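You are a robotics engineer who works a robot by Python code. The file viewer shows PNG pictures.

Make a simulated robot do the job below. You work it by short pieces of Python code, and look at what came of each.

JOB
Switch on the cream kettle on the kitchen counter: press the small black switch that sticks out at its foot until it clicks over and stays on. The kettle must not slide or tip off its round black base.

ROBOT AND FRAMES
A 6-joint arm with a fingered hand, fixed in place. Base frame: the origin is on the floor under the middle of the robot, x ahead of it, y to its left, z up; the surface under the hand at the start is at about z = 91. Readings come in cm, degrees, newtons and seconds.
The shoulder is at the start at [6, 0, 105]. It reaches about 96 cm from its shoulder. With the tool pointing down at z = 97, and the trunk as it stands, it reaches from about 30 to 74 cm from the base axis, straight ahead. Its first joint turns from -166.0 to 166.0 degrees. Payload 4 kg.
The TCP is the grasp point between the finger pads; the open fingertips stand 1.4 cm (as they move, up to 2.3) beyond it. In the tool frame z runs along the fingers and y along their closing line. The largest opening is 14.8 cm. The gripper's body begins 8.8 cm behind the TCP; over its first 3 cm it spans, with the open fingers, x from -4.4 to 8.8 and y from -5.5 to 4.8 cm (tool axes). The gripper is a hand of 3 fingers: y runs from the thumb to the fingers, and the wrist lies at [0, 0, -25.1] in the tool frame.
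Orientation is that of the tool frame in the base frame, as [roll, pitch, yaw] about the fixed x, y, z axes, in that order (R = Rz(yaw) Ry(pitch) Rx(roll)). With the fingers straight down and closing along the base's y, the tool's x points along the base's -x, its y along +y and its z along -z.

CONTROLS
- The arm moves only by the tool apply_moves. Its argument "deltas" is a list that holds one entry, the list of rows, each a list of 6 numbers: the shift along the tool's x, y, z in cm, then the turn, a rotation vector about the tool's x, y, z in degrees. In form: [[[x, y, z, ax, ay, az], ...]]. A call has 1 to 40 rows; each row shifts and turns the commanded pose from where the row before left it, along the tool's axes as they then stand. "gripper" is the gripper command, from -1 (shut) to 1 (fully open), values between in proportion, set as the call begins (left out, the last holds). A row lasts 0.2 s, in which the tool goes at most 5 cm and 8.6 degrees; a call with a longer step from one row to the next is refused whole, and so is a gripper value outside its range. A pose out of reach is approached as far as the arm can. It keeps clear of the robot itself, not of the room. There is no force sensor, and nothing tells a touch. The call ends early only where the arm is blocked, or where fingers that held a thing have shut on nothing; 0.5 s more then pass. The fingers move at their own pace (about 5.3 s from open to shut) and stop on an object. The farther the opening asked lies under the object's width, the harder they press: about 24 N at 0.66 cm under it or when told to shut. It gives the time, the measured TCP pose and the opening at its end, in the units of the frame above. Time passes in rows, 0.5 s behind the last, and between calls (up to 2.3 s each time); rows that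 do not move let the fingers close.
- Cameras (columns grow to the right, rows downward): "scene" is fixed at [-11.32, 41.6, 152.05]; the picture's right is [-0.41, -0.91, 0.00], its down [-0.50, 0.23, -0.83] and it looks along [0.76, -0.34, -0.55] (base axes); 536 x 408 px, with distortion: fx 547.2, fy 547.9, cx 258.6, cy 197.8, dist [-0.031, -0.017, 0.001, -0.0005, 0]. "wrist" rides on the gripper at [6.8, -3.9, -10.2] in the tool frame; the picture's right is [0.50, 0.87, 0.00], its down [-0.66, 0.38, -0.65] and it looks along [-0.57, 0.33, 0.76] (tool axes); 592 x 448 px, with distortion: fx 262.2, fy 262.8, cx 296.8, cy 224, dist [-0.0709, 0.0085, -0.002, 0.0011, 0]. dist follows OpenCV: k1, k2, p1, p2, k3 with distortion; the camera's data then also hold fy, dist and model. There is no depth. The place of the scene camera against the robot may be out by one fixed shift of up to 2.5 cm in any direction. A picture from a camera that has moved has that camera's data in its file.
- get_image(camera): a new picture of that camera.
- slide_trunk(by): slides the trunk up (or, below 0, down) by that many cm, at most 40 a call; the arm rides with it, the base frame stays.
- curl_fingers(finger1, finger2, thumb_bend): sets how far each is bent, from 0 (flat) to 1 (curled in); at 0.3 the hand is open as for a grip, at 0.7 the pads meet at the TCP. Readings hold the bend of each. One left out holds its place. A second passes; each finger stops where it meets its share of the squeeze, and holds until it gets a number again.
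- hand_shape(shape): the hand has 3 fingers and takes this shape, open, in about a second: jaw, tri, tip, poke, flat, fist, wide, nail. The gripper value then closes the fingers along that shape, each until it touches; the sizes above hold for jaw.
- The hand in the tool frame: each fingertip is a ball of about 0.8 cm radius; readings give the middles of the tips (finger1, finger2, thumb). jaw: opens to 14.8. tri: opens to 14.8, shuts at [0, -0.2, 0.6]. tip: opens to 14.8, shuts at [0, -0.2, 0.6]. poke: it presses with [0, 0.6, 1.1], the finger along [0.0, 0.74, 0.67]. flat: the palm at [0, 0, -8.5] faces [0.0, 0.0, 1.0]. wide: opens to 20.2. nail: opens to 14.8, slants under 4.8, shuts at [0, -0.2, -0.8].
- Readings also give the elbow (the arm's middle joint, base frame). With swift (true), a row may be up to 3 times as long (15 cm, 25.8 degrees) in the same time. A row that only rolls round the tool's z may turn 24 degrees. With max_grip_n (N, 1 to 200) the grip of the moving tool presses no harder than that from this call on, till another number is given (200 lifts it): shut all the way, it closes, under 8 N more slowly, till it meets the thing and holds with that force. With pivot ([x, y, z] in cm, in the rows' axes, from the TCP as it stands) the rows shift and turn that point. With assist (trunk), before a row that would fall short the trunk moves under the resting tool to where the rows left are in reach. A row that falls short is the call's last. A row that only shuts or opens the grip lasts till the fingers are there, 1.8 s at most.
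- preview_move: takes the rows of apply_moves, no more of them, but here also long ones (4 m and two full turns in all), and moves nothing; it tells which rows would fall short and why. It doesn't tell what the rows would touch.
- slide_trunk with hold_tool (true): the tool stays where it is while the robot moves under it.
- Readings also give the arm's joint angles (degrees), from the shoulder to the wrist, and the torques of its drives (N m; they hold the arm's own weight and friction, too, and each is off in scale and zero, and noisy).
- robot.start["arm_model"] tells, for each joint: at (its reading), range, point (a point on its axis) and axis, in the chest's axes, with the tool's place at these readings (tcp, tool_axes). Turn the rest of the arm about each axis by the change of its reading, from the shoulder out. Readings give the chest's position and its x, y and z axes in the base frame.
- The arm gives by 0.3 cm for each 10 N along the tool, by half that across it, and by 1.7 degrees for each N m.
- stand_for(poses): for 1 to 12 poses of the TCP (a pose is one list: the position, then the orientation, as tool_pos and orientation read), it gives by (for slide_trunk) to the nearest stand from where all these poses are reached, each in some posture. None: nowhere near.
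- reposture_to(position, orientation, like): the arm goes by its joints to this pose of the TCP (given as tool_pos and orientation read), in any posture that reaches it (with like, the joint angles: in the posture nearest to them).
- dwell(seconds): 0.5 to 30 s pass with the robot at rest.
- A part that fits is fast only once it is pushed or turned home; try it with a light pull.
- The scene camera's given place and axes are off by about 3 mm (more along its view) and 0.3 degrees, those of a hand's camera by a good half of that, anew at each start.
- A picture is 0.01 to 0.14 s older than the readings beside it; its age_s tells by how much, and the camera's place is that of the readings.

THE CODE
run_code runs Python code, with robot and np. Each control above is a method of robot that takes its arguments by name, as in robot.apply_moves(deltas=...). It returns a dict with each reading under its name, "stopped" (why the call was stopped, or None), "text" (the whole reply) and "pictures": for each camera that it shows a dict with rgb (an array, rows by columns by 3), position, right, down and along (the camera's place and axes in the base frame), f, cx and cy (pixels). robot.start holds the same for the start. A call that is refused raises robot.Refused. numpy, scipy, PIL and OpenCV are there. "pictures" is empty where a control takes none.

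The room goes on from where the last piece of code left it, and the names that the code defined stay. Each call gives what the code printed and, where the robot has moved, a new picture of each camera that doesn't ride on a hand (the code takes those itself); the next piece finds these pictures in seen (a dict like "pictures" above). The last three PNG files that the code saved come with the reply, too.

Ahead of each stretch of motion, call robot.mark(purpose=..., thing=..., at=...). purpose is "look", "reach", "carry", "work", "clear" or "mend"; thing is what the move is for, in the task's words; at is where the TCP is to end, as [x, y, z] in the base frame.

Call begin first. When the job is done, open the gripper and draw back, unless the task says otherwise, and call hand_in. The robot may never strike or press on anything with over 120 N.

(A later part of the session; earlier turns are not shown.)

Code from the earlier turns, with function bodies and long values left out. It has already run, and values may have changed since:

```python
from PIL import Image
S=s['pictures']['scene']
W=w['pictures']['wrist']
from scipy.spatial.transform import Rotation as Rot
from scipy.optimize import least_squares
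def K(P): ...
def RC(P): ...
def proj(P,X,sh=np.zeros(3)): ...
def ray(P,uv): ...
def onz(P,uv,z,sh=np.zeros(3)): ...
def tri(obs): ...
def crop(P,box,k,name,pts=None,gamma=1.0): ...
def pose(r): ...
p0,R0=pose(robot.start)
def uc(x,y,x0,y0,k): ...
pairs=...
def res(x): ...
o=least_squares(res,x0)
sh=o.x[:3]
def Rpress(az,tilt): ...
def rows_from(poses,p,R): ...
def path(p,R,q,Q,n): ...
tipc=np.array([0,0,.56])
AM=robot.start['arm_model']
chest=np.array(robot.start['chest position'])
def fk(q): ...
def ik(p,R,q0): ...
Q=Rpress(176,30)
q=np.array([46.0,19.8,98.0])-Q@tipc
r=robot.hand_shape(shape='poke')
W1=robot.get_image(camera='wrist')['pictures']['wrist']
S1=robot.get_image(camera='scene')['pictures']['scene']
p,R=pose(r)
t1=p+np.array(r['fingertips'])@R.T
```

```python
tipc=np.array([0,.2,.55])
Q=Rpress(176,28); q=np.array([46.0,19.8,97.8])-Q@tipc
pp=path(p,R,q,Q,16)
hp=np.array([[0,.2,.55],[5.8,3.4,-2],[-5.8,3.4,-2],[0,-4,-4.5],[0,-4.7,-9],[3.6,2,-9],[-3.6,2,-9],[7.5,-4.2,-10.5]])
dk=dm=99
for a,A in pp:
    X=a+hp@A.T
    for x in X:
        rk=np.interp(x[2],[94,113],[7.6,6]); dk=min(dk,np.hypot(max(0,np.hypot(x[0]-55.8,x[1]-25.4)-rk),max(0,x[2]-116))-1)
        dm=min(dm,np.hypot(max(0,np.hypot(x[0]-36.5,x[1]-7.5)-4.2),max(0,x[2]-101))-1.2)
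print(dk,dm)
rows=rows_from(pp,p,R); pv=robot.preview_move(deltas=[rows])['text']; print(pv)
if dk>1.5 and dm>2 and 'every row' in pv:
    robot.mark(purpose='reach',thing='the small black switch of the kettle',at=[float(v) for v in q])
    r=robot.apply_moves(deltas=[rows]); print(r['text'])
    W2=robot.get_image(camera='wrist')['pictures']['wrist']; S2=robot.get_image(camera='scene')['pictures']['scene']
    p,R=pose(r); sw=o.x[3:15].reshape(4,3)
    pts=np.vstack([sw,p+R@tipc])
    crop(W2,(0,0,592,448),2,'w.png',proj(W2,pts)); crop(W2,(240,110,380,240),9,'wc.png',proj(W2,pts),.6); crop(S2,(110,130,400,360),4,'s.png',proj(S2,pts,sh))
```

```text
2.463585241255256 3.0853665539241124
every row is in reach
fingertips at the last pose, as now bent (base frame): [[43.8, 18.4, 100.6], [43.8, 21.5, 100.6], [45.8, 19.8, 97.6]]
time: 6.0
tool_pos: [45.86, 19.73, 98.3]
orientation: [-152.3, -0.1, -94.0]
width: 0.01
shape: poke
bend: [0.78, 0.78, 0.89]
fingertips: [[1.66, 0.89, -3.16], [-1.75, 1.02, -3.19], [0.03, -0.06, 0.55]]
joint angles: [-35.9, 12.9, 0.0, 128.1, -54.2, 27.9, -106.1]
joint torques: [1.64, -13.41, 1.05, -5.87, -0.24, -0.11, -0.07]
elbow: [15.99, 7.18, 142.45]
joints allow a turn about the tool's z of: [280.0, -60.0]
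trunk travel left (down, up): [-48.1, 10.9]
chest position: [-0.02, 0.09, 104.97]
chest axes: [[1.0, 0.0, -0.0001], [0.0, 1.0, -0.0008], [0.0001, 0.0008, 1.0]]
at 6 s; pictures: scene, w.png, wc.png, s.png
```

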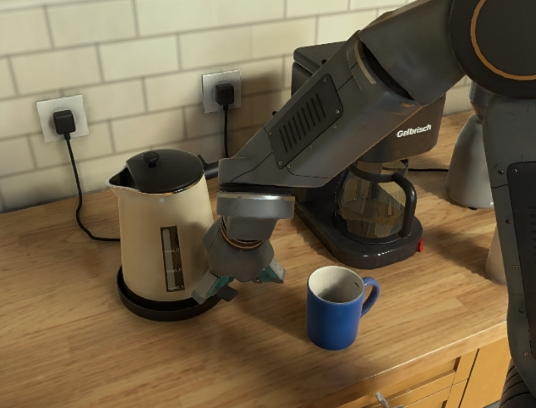

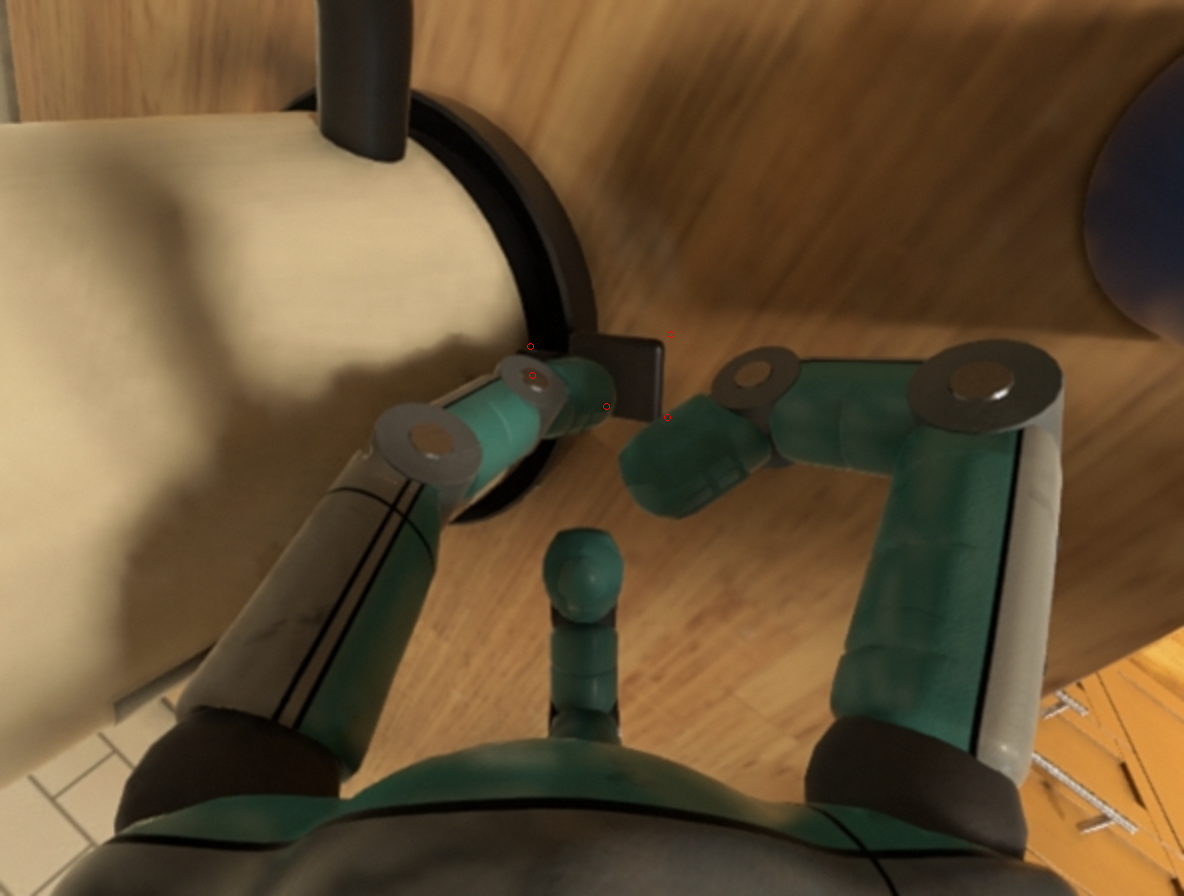

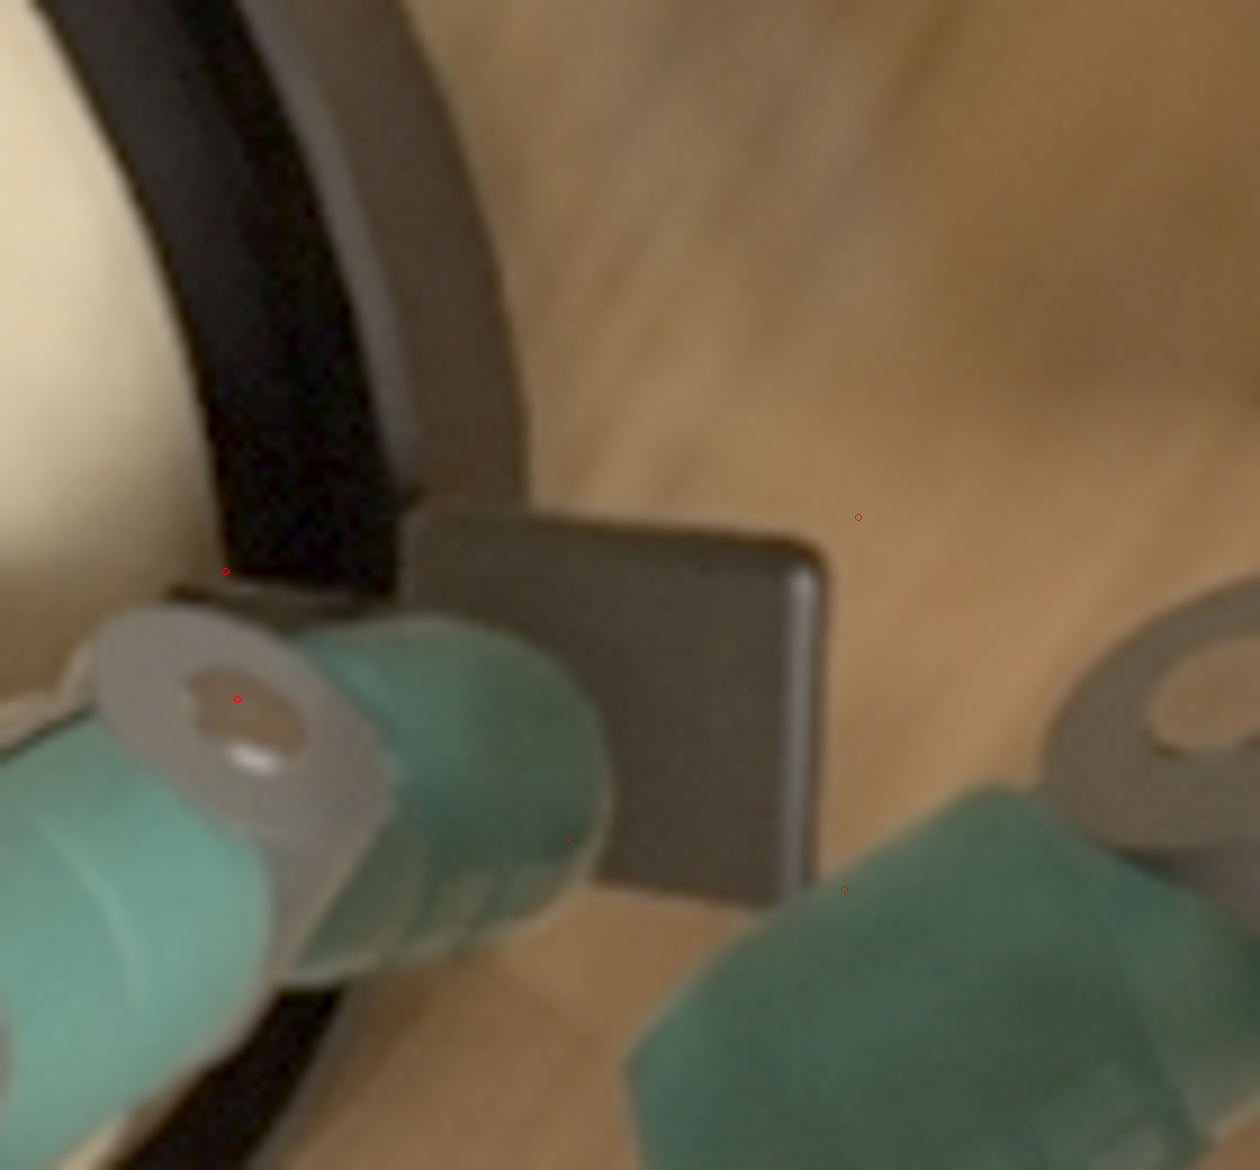

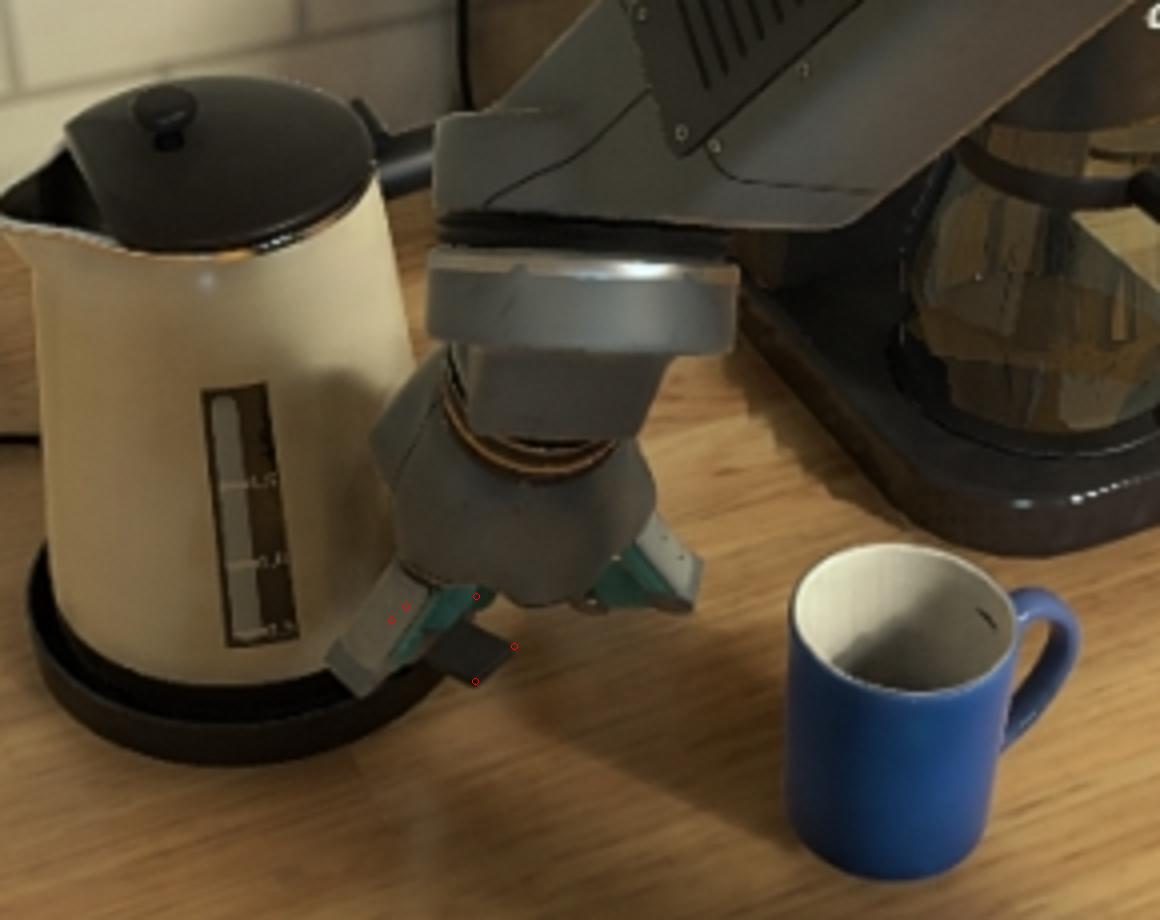

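```python
c2={'swA':uc(822,548,240,110,9),'swB':uc(808,910,240,110,9),'rootA':uc(172,585,240,110,9)}
ref={}
for k,uv in c2.items():
    a,b=pairs[k]
    ref[k],e=tri([(S['position']+sh,ray(S,a)),(W['position'],ray(W,b)),(W2['position'],ray(W2,uv))])
    print(k,ref[k],np.array(e),tri([(W['position'],ray(W,b)),(W2['position'],ray(W2,uv))]))
print('inner corner',onz(W2,uc(400,508,240,110,9),94.9))
tc=p+R@np.array(r['fingertips'][2]); print('tip',tc,proj(W2,tc),uc(480,770,240,110,9))
d=ray(W2,uc(480,770,240,110,9)); tv=W2['position']+d*np.dot(tc-W2['position'],d); print('seen tip',tv,R.T@(tv-p))
print(W2['position'])
for z in (93,93.5): print('rim',[onz(W2,uc(*u,240,110,9),z) for u in [(410,450),(350,200),(270,0)]])
print('foot',[onz(W2,uc(*u,240,110,9),91) for u in [(530,480),(490,230),(405,0)]])
```

```text
swA [45.85 18.39 94.9 ] [0.08 0.17 0.17] (array([45.8 , 18.34, 95.19]), [np.float64(0.1434598935106007), np.float64(0.14345989351061125)])
swB [44.59 20.46 95.04] [0.08 0.12 0.17] (array([44.59, 20.44, 95.21]), [np.float64(0.1336205923758871), np.float64(0.13362059237588558)])
rootA [49.54 21.34 95.01] [0.11 0.22 0.25] (array([49.43, 21.23, 95.36]), [np.float64(0.20451356965438847), np.float64(0.20451356965436898)])
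inner corner [48.56 20.03 94.9 ]
tip [46.17 19.68 97.84] [[298.52 199.99]] [292.83 195.06]
seen tip [46.53 19.62 97.88] [ 0.07 -0.41  0.68]
[ 44.13  13.18 109.22]
rim [array([49.29, 20.49, 93.  ]), array([50.57, 19.13, 93.  ]), array([51.78, 18.23, 93.  ])]
rim [array([49.13, 20.26, 93.5 ]), array([50.38, 18.95, 93.5 ]), array([51.55, 18.08, 93.5 ])]
foot [array([48.87, 20.98, 91.  ]), array([50.16, 19.4 , 91.  ]), array([51.66, 18.24, 91.  ])]
at 6 s; pictures: none, as the robot has not moved
```

```python
def look(tag=''):
    global Wn,Sn
    Wn=robot.get_image(camera='wrist')['pictures']['wrist']; Sn=robot.get_image(camera='scene')['pictures']['scene']
    pts=np.array(list(ref.values()))
    crop(Wn,(0,0,592,448),2,'w.png'); crop(Wn,(220,130,360,260),9,'wc.png',proj(Wn,pts),.6); crop(Sn,(110,130,400,360),4,'s.png')
qc=q.copy()
goal=qc+np.array([-0.1,0.35,-2.8])
robot.mark(purpose='work',thing='the small black switch of the kettle',at=[float(v) for v in goal])
pp=[(qc+np.array([-0.1*a,0.35*a,-dz]),Q) for a,dz in [(.35,.6),(.75,1.25),(1,1.75),(1,2.1),(1,2.35),(1,2.6),(1,2.8)]]
r=robot.apply_moves(deltas=[rows_from(pp,qc,Q)]); qc=goal; print(r['text'])
p,R=pose(r); print(p+R@np.array(r['fingertips'][2])); look(); W3,S3=Wn,Sn
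```

```text
time: 7.9
tool_pos: [45.73, 19.99, 95.58]
orientation: [-152.3, -0.1, -94.0]
width: 0.01
shape: poke
bend: [0.78, 0.78, 0.89]
fingertips: [[1.66, 0.89, -3.16], [-1.75, 1.02, -3.19], [0.03, -0.06, 0.55]]
joint angles: [-36.5, 16.2, 0.0, 130.0, -63.2, 24.6, -94.0]
joint torques: [0.71, -13.35, 1.17, -4.28, -0.29, -0.16, -0.03]
elbow: [17.89, 8.83, 141.5]
joints allow a turn about the tool's z of: [260.0, -80.0]
trunk travel left (down, up): [-48.1, 10.9]
chest position: [-0.03, 0.09, 104.97]
chest axes: [[1.0, 0.0, 0.0], [0.0, 1.0, -0.0008], [0.0, 0.0008, 1.0]]
[46.04 19.94 95.12]
at 8 s; pictures: scene, w.png, wc.png, s.png
```

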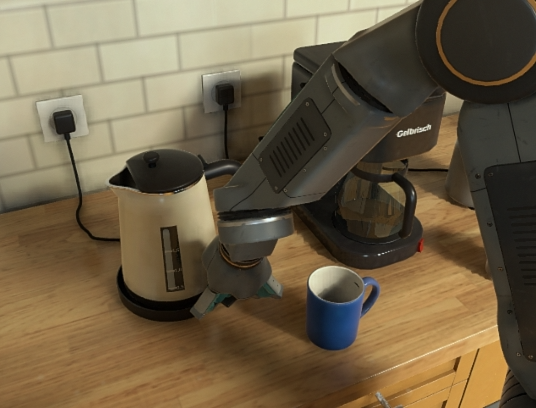

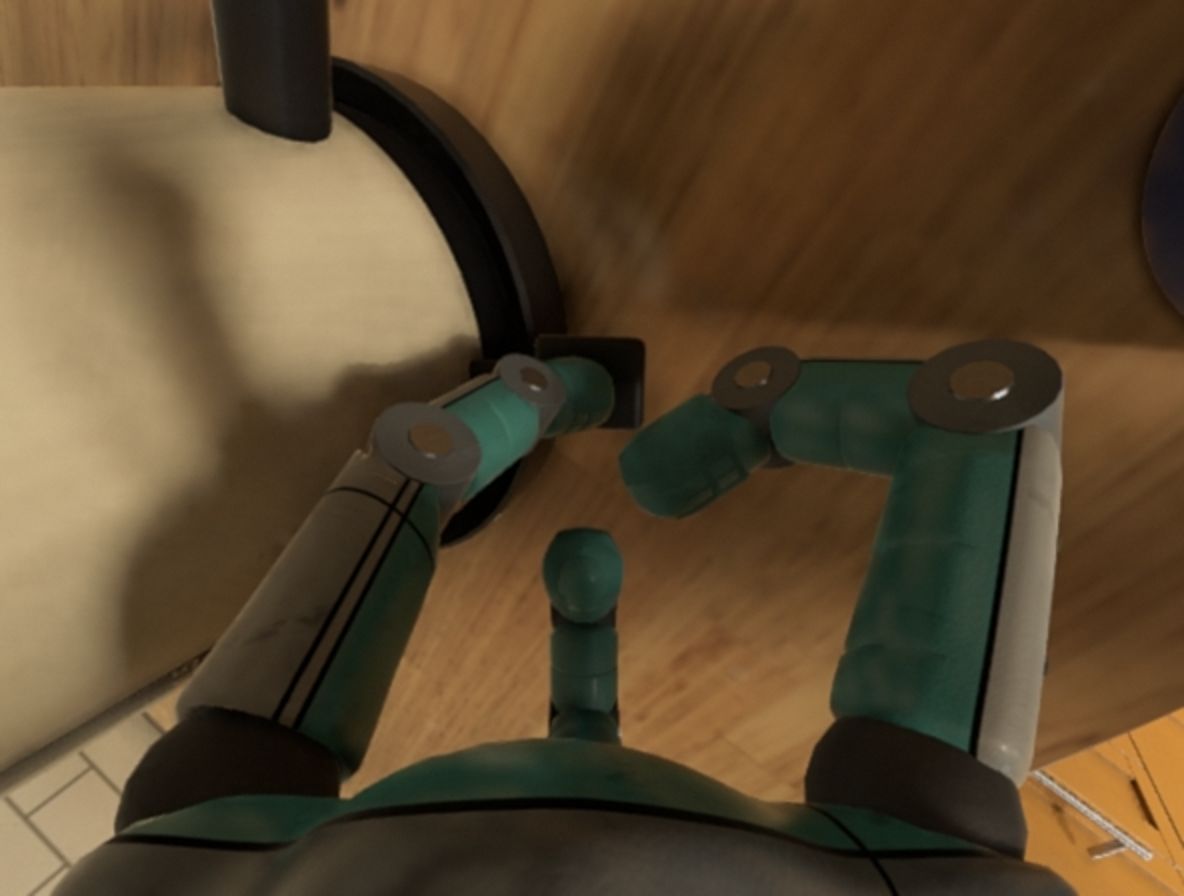

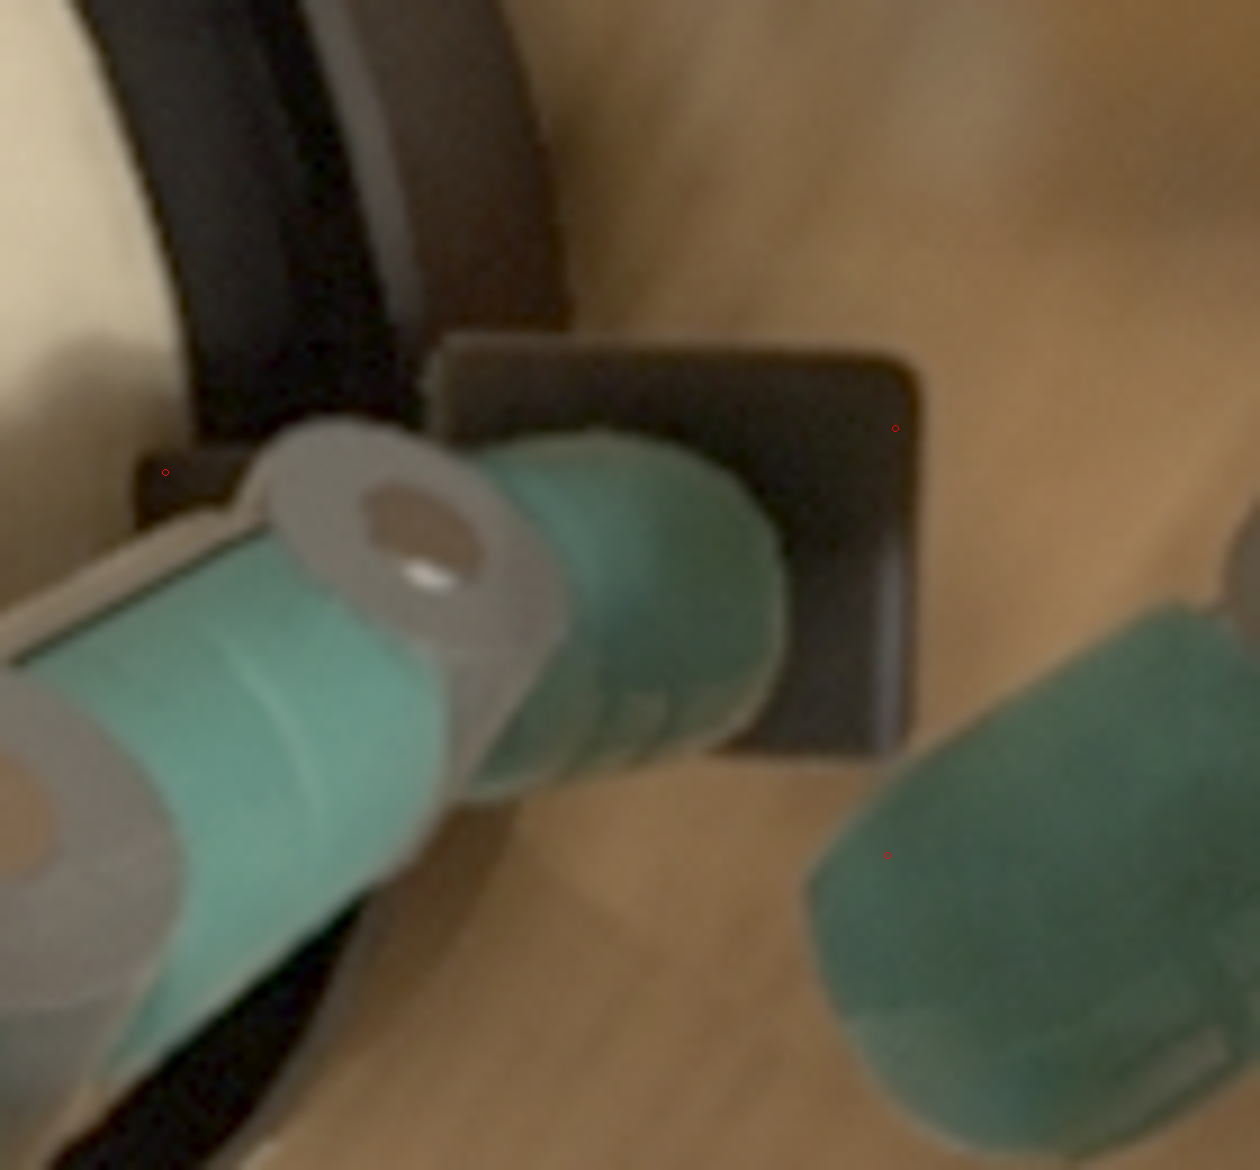

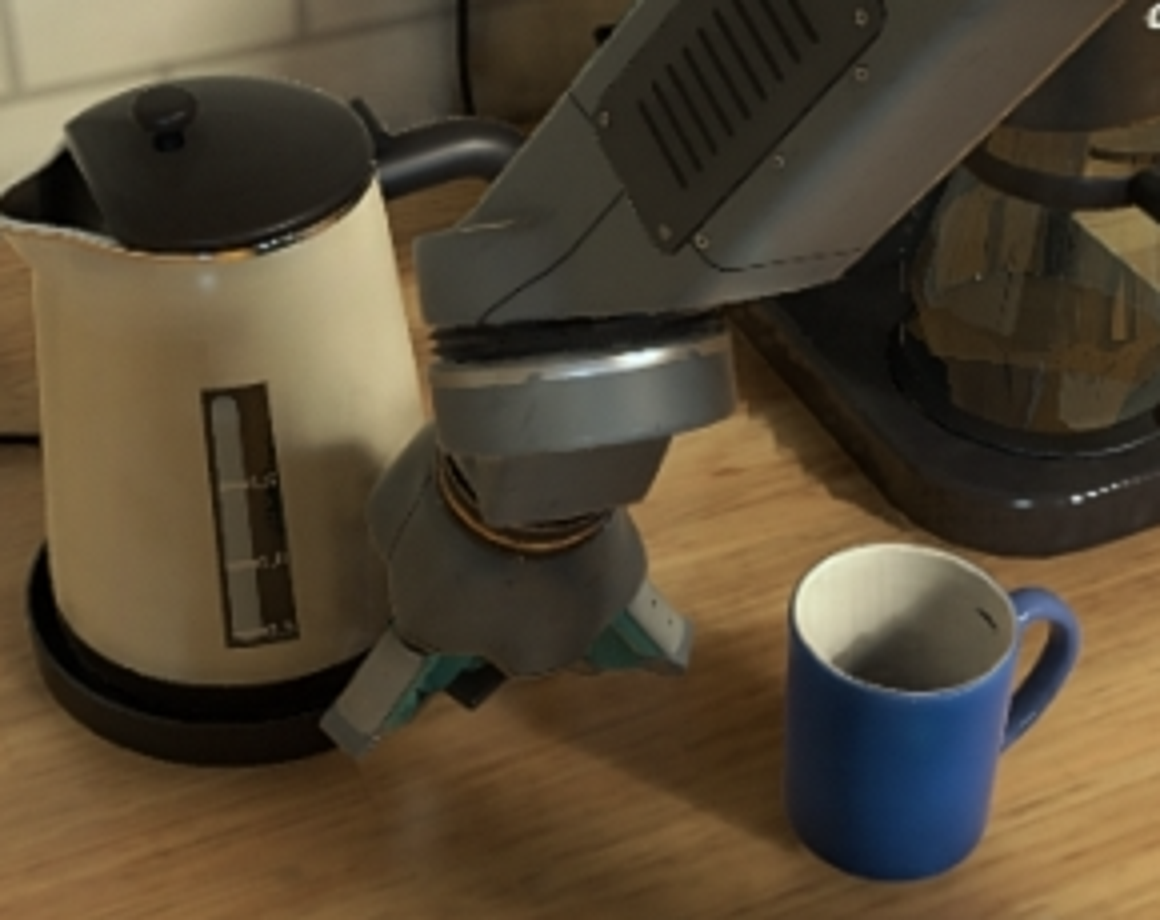

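```python
def strip(Ps,name,box=(205,280,250,315),k=12):
    ims=[]
    for P in Ps:
        crop(P,box,k,'tmp.png',gamma=.6); ims.append(np.array(Image.open('tmp.png')))
    import os; os.remove('tmp.png')
    Image.fromarray(np.hstack(ims)).save(name)
strip([S,S2,S3],'st.png')
u=np.array([-.856,-.517,0]); ax=np.cross([0,0,1],u); hinge=np.array([49.3,21.75,94.8])
def lev(X,a): return hinge+Rot.from_rotvec(ax*np.radians(a)).apply(X-hinge)
for a in (0,5,10,15,20,25):
    X=np.array([lev(ref['swA'],a),lev(ref['swB'],a)])
    print(a,X[:,2],((proj(W3,X)-[220,130]+.5)*9).ravel(),((proj(S,X,sh)-[110,130]+.5)*4)[1])
```

```text
0 [94.9  95.04] [895.48 428.4  887.08 855.81] [473.28 679.3 ]
5 [94.49 94.63] [919.09 409.31 911.56 827.42] [473.7  687.46]
10 [94.08 94.22] [935.25 390.85 929.07 799.65] [473.35 695.16]
15 [93.68 93.82] [944.38 373.16 939.93 772.72] [472.24 702.34]
20 [93.29 93.42] [946.97 356.31 944.54 746.81] [470.38 708.94]
25 [92.91 93.04] [943.49 340.4  943.32 722.06] [467.8  714.92]
at 8 s; pictures: st.png
```

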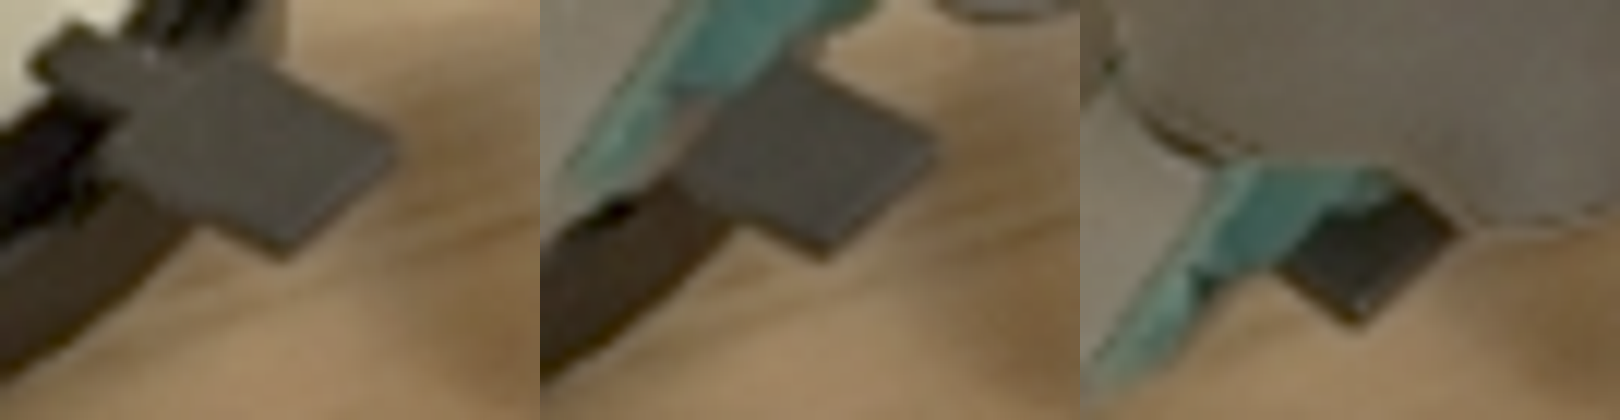

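```python
goal=qc+np.array([0.05,0.03,-0.3])
robot.mark(purpose='work',thing='the small black switch of the kettle',at=[float(v) for v in goal])
pp=[(qc+(goal-qc)*a,Q) for a in (.5,1)]
r=robot.apply_moves(deltas=[rows_from(pp,qc,Q)]); qc=goal; print(r['text'])
p,R=pose(r); print(p+R@np.array(r['fingertips'][2])); look(); W4,S4=Wn,Sn
strip([S2,S3,S4],'st.png')
for a in (10,15,20,25):
    X=np.array([lev(ref['swA'],a),lev(ref['swB'],a)])
    print(a,X[:,2],((proj(W4,X)-[220,130]+.5)*9).ravel())
```

```text
time: 8.6
tool_pos: [45.75, 20.01, 95.56]
orientation: [-152.0, 0.0, -94.0]
width: 0.01
shape: poke
bend: [0.78, 0.78, 0.9]
fingertips: [[1.66, 0.89, -3.16], [-1.75, 1.02, -3.19], [0.03, -0.06, 0.55]]
joint angles: [-36.6, 16.4, 0.0, 129.9, -63.9, 24.5, -93.1]
joint torques: [-0.37, -8.36, 1.05, -3.06, 0.05, -0.79, -0.06]
elbow: [17.78, 8.81, 141.49]
joints allow a turn about the tool's z of: [260.0, -80.0]
trunk travel left (down, up): [-48.1, 10.9]
chest position: [-0.07, 0.04, 105.08]
chest axes: [[1.0, -0.0001, 0.0005], [0.0001, 1.0, -0.0003], [-0.0005, 0.0003, 1.0]]
[46.06 19.96 95.1 ]
10 [94.08 94.22] [929.03 360.19 924.78 768.52]
15 [93.68 93.82] [938.4  343.32 935.81 742.41]
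20 [93.29 93.42] [941.25 327.29 940.61 717.31]
25 [92.91 93.04] [938.05 312.16 939.59 693.35]
at 9 s; pictures: scene, wc.png, s.png, st.png
```

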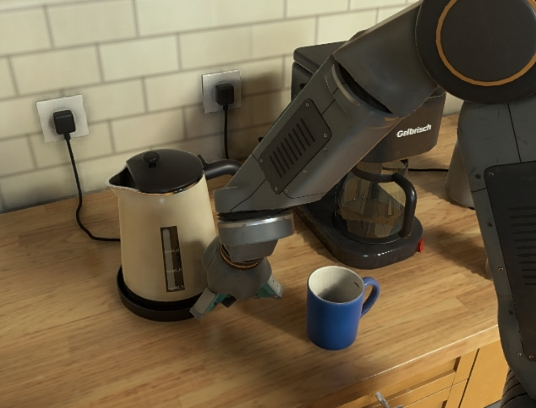

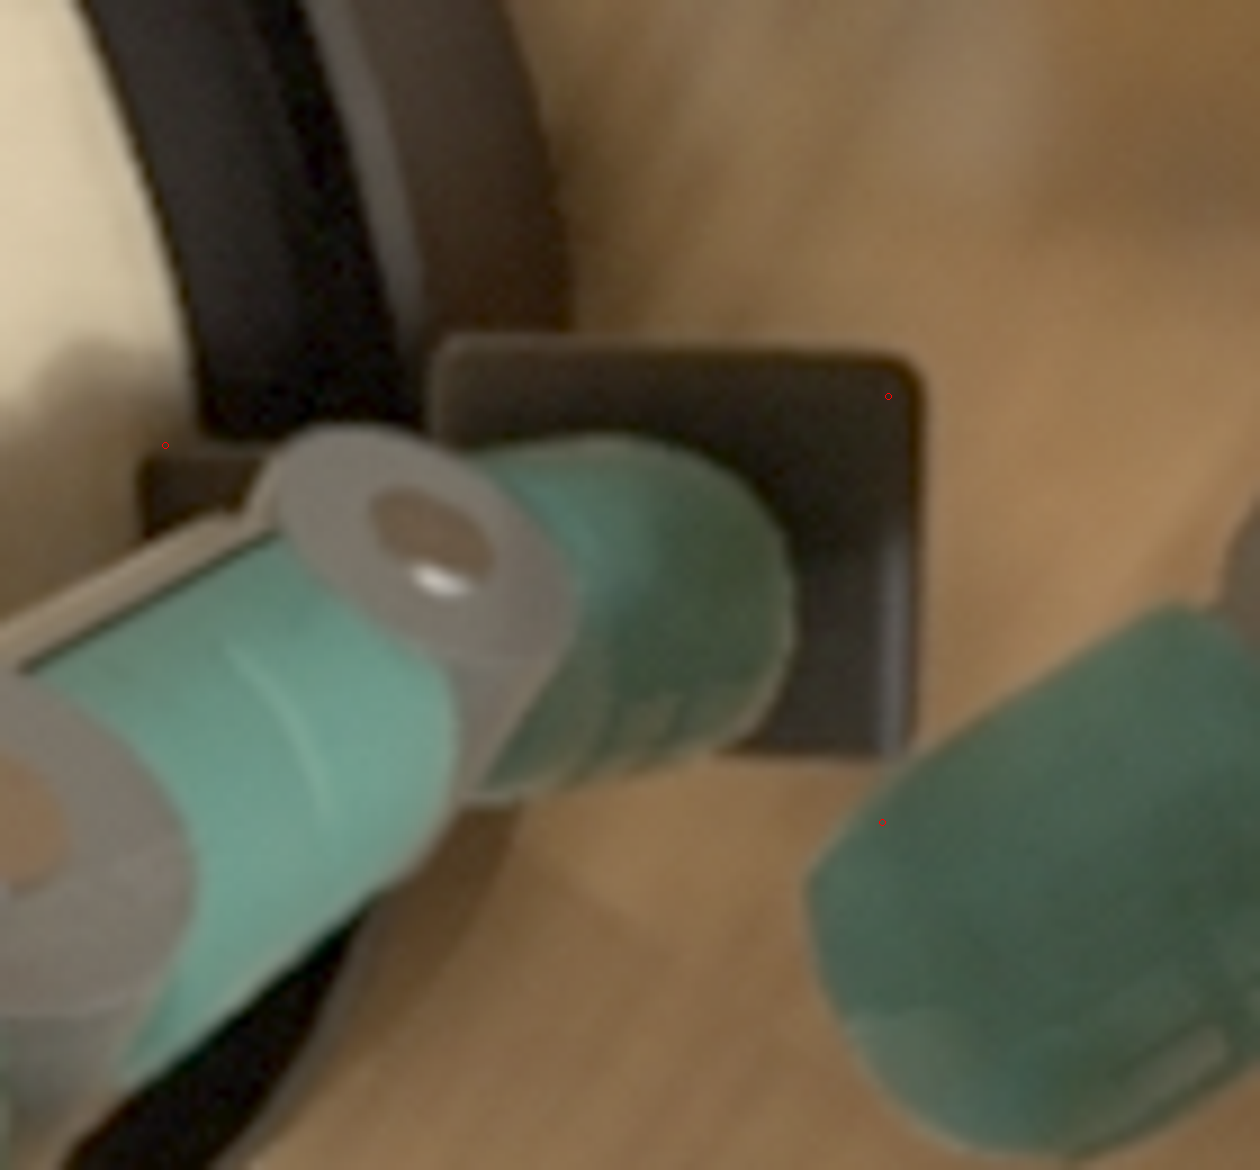

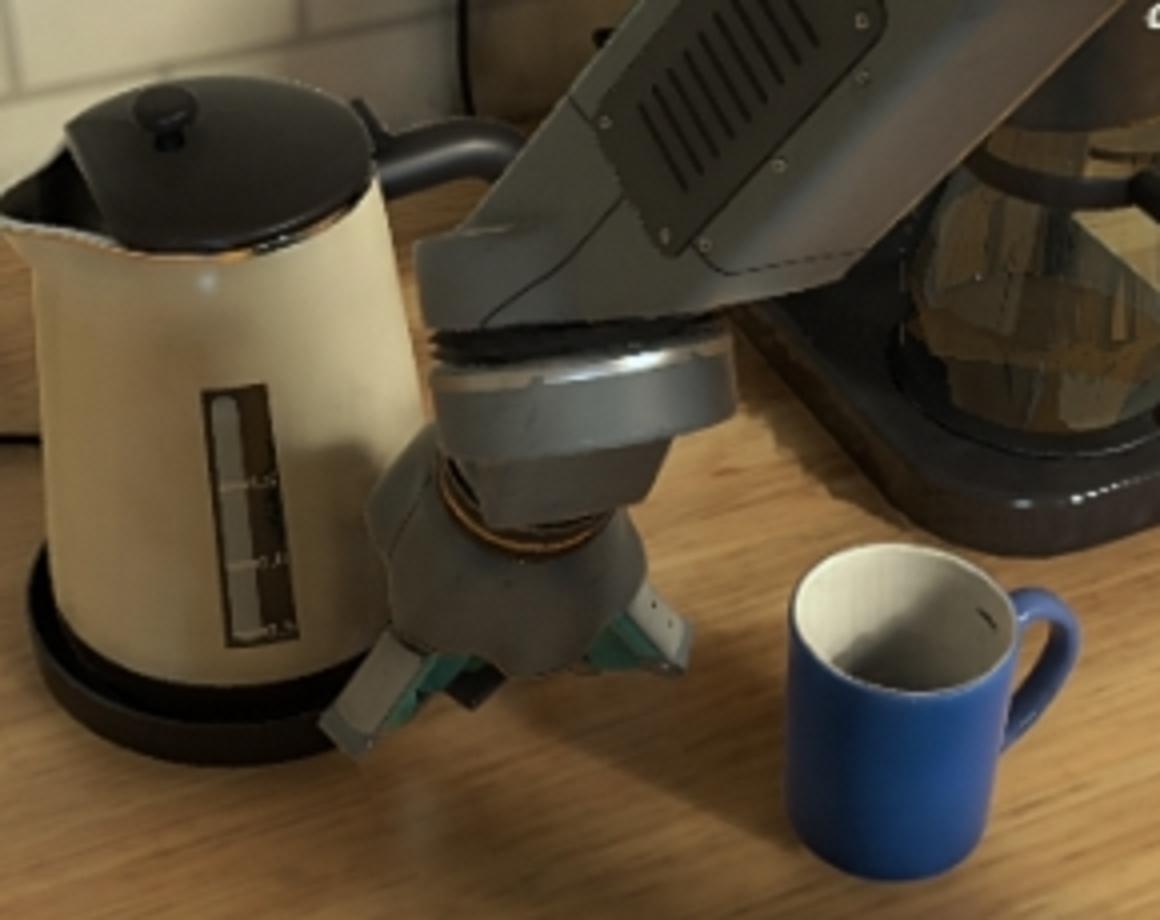

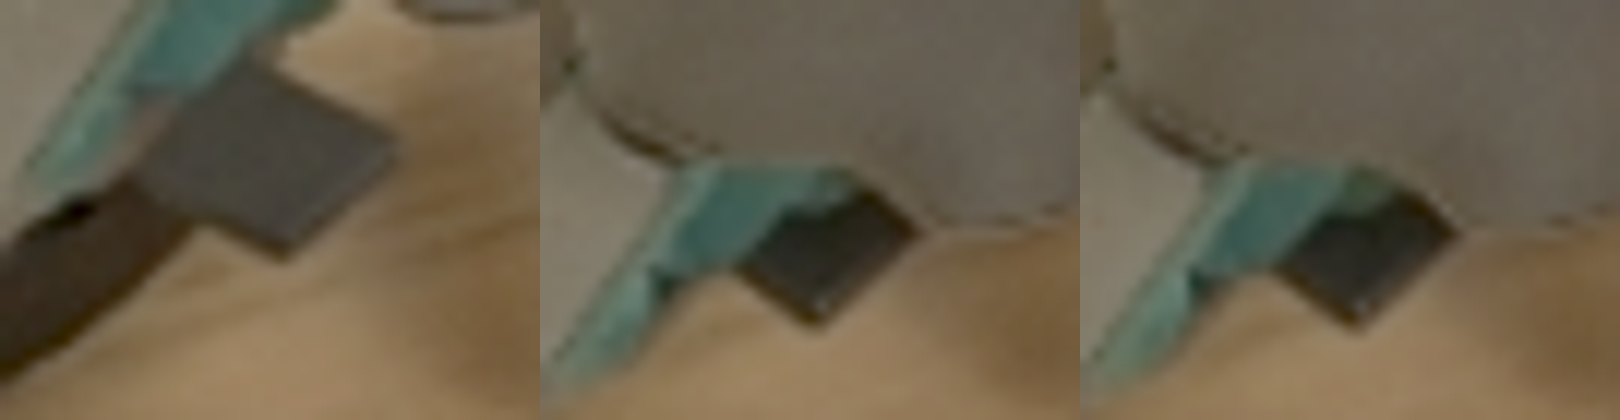

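```python
goal=qc+np.array([-5.0,-1.8,11.0])
robot.mark(purpose='clear',thing='the small black switch of the kettle',at=[float(v) for v in goal])
pp=[(qc+np.array(d),Q) for d in [(0,0,.6),(-.2,-.1,1.8),(-.9,-.4,3.6),(-1.9,-.7,5.6),(-3,-1.1,7.6),(-4.2,-1.5,9.6),(-5,-1.8,11)]]
r=robot.apply_moves(deltas=[rows_from(pp,qc,Q)]); qc=goal; print(r['text'])
p,R=pose(r)
W5=robot.get_image(camera='wrist')['pictures']['wrist']; S5=robot.get_image(camera='scene')['pictures']['scene']
crop(W5,(0,0,592,448),2,'w.png'); crop(S5,(100,130,390,360),4,'s.png'); strip([S,S4,S5],'st.png')
```

```text
time: 10.4
tool_pos: [40.79, 18.4, 106.22]
orientation: [-152.1, 0.1, -94.0]
width: 0.01
shape: poke
bend: [0.78, 0.78, 0.91]
fingertips: [[1.66, 0.89, -3.16], [-1.75, 1.02, -3.19], [-0.01, 0.05, 0.54]]
joint angles: [-39.6, -1.2, 0.0, 128.4, -43.8, 42.3, -123.5]
joint torques: [1.18, -9.03, 1.12, -6.72, -0.31, -0.24, -0.07]
elbow: [8.24, 1.54, 144.35]
joints allow a turn about the tool's z of: [290.0, -50.0]
trunk travel left (down, up): [-48.1, 10.9]
chest position: [-0.04, 0.08, 105.06]
chest axes: [[1.0, 0.0, 0.0002], [0.0, 1.0, -0.0006], [-0.0002, 0.0006, 1.0]]
at 10 s; pictures: scene, w.png, s.png, st.png
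```

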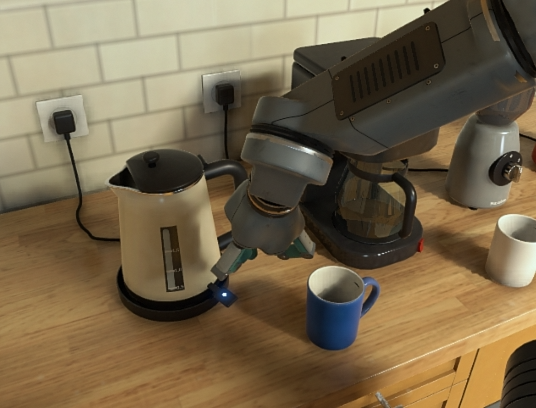

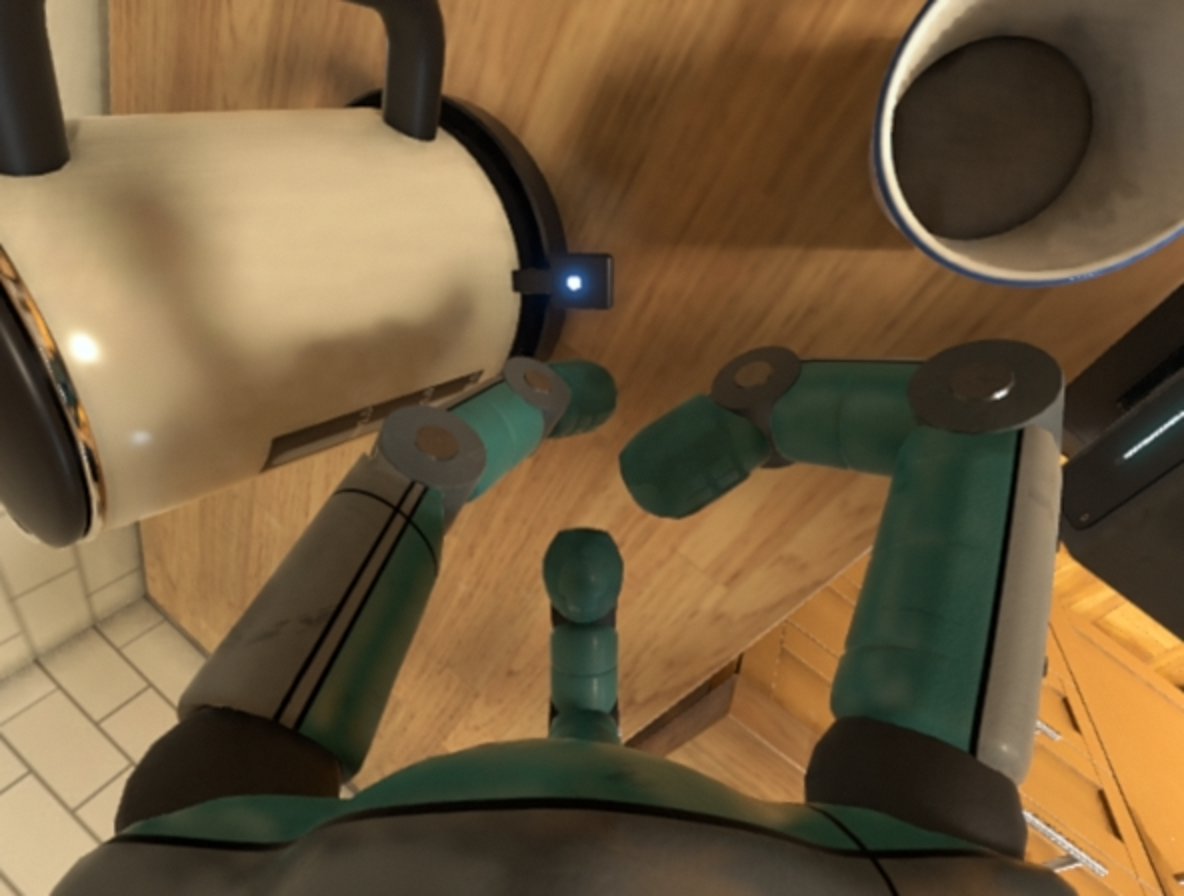

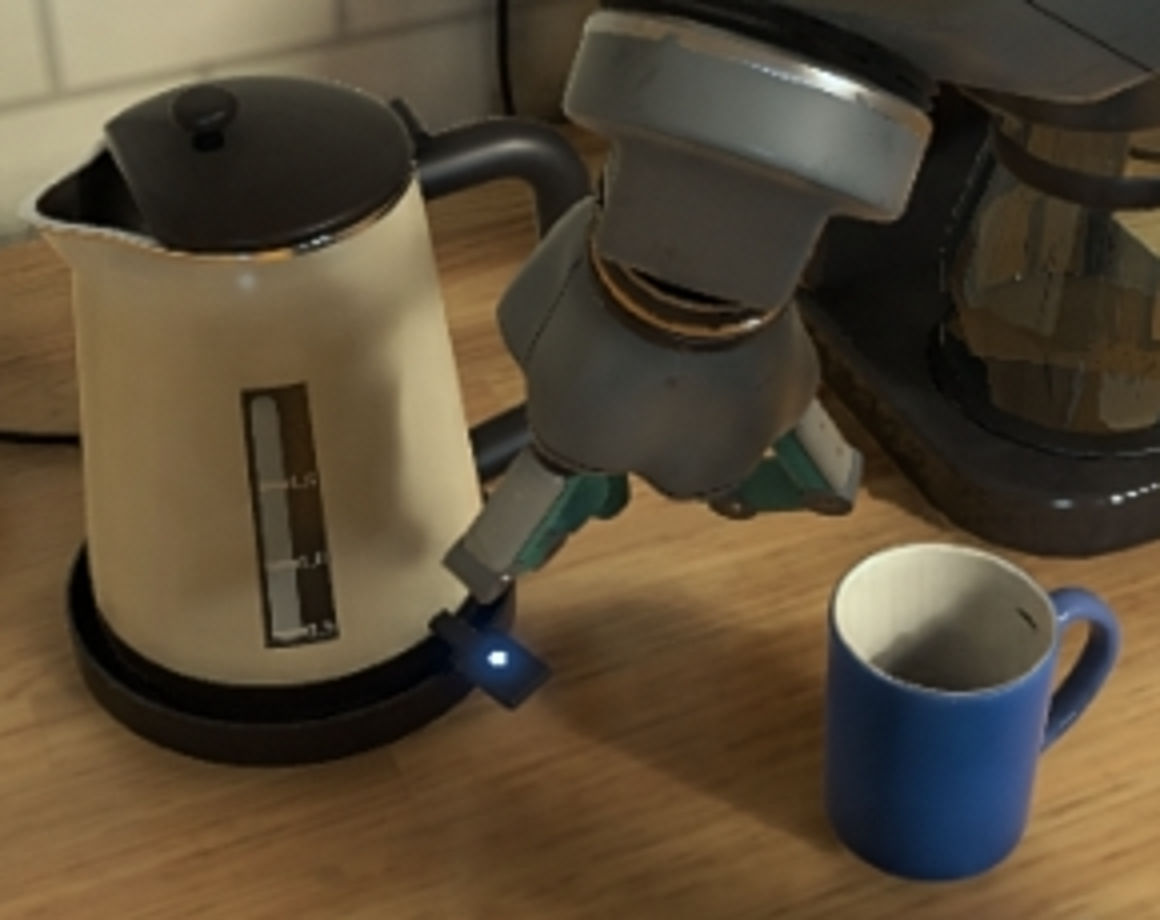

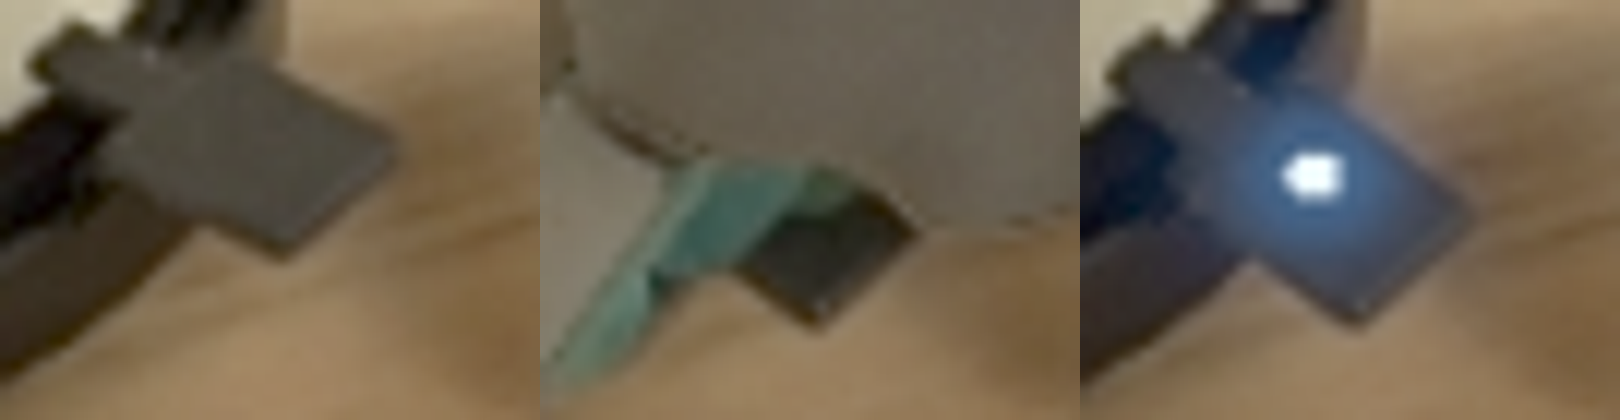

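```python
goal=qc+np.array([-3.0,0,9.0])
robot.mark(purpose='clear',thing='the cream kettle',at=[float(v) for v in goal])
pp=[(qc+(goal-qc)*a,Q) for a in (.18,.5,.82,1)]
r=robot.apply_moves(deltas=[rows_from(pp,qc,Q)]); qc=goal; print(r['stopped'],r['tool_pos'])
if r['stopped'] is None:
    r=robot.hand_shape(shape='jaw'); print(r['text'])
W6=robot.get_image(camera='wrist')['pictures']['wrist']; S6=robot.get_image(camera='scene')['pictures']['scene']
crop(W6,(0,0,592,448),2,'w.png'); strip([S,S6],'st.png',box=(100,130,390,360),k=3)
```

```text
None [37.92, 18.32, 115.36]
time: 12.6
tool_pos: [37.93, 18.31, 115.33]
orientation: [-152.2, 0.0, -94.0]
width: 14.67
shape: jaw
bend: [0.31, 0.31, 0.3]
fingertips: [[7.04, 4.02, 0.55], [-6.85, 4.04, 0.59], [0.0, -7.98, 0.65]]
joint angles: [-43.2, -9.7, 0.0, 119.1, -42.2, 62.8, -137.8]
joint torques: [1.13, -6.1, 1.25, -7.15, -0.52, -0.39, -0.04]
elbow: [3.81, -2.47, 144.27]
trunk travel left (down, up): [-48.1, 10.9]
chest position: [-0.05, 0.07, 105.06]
chest axes: [[1.0, 0.0, 0.0003], [0.0, 1.0, -0.0006], [-0.0003, 0.0006, 1.0]]
at 13 s; pictures: scene, w.png, st.png
```

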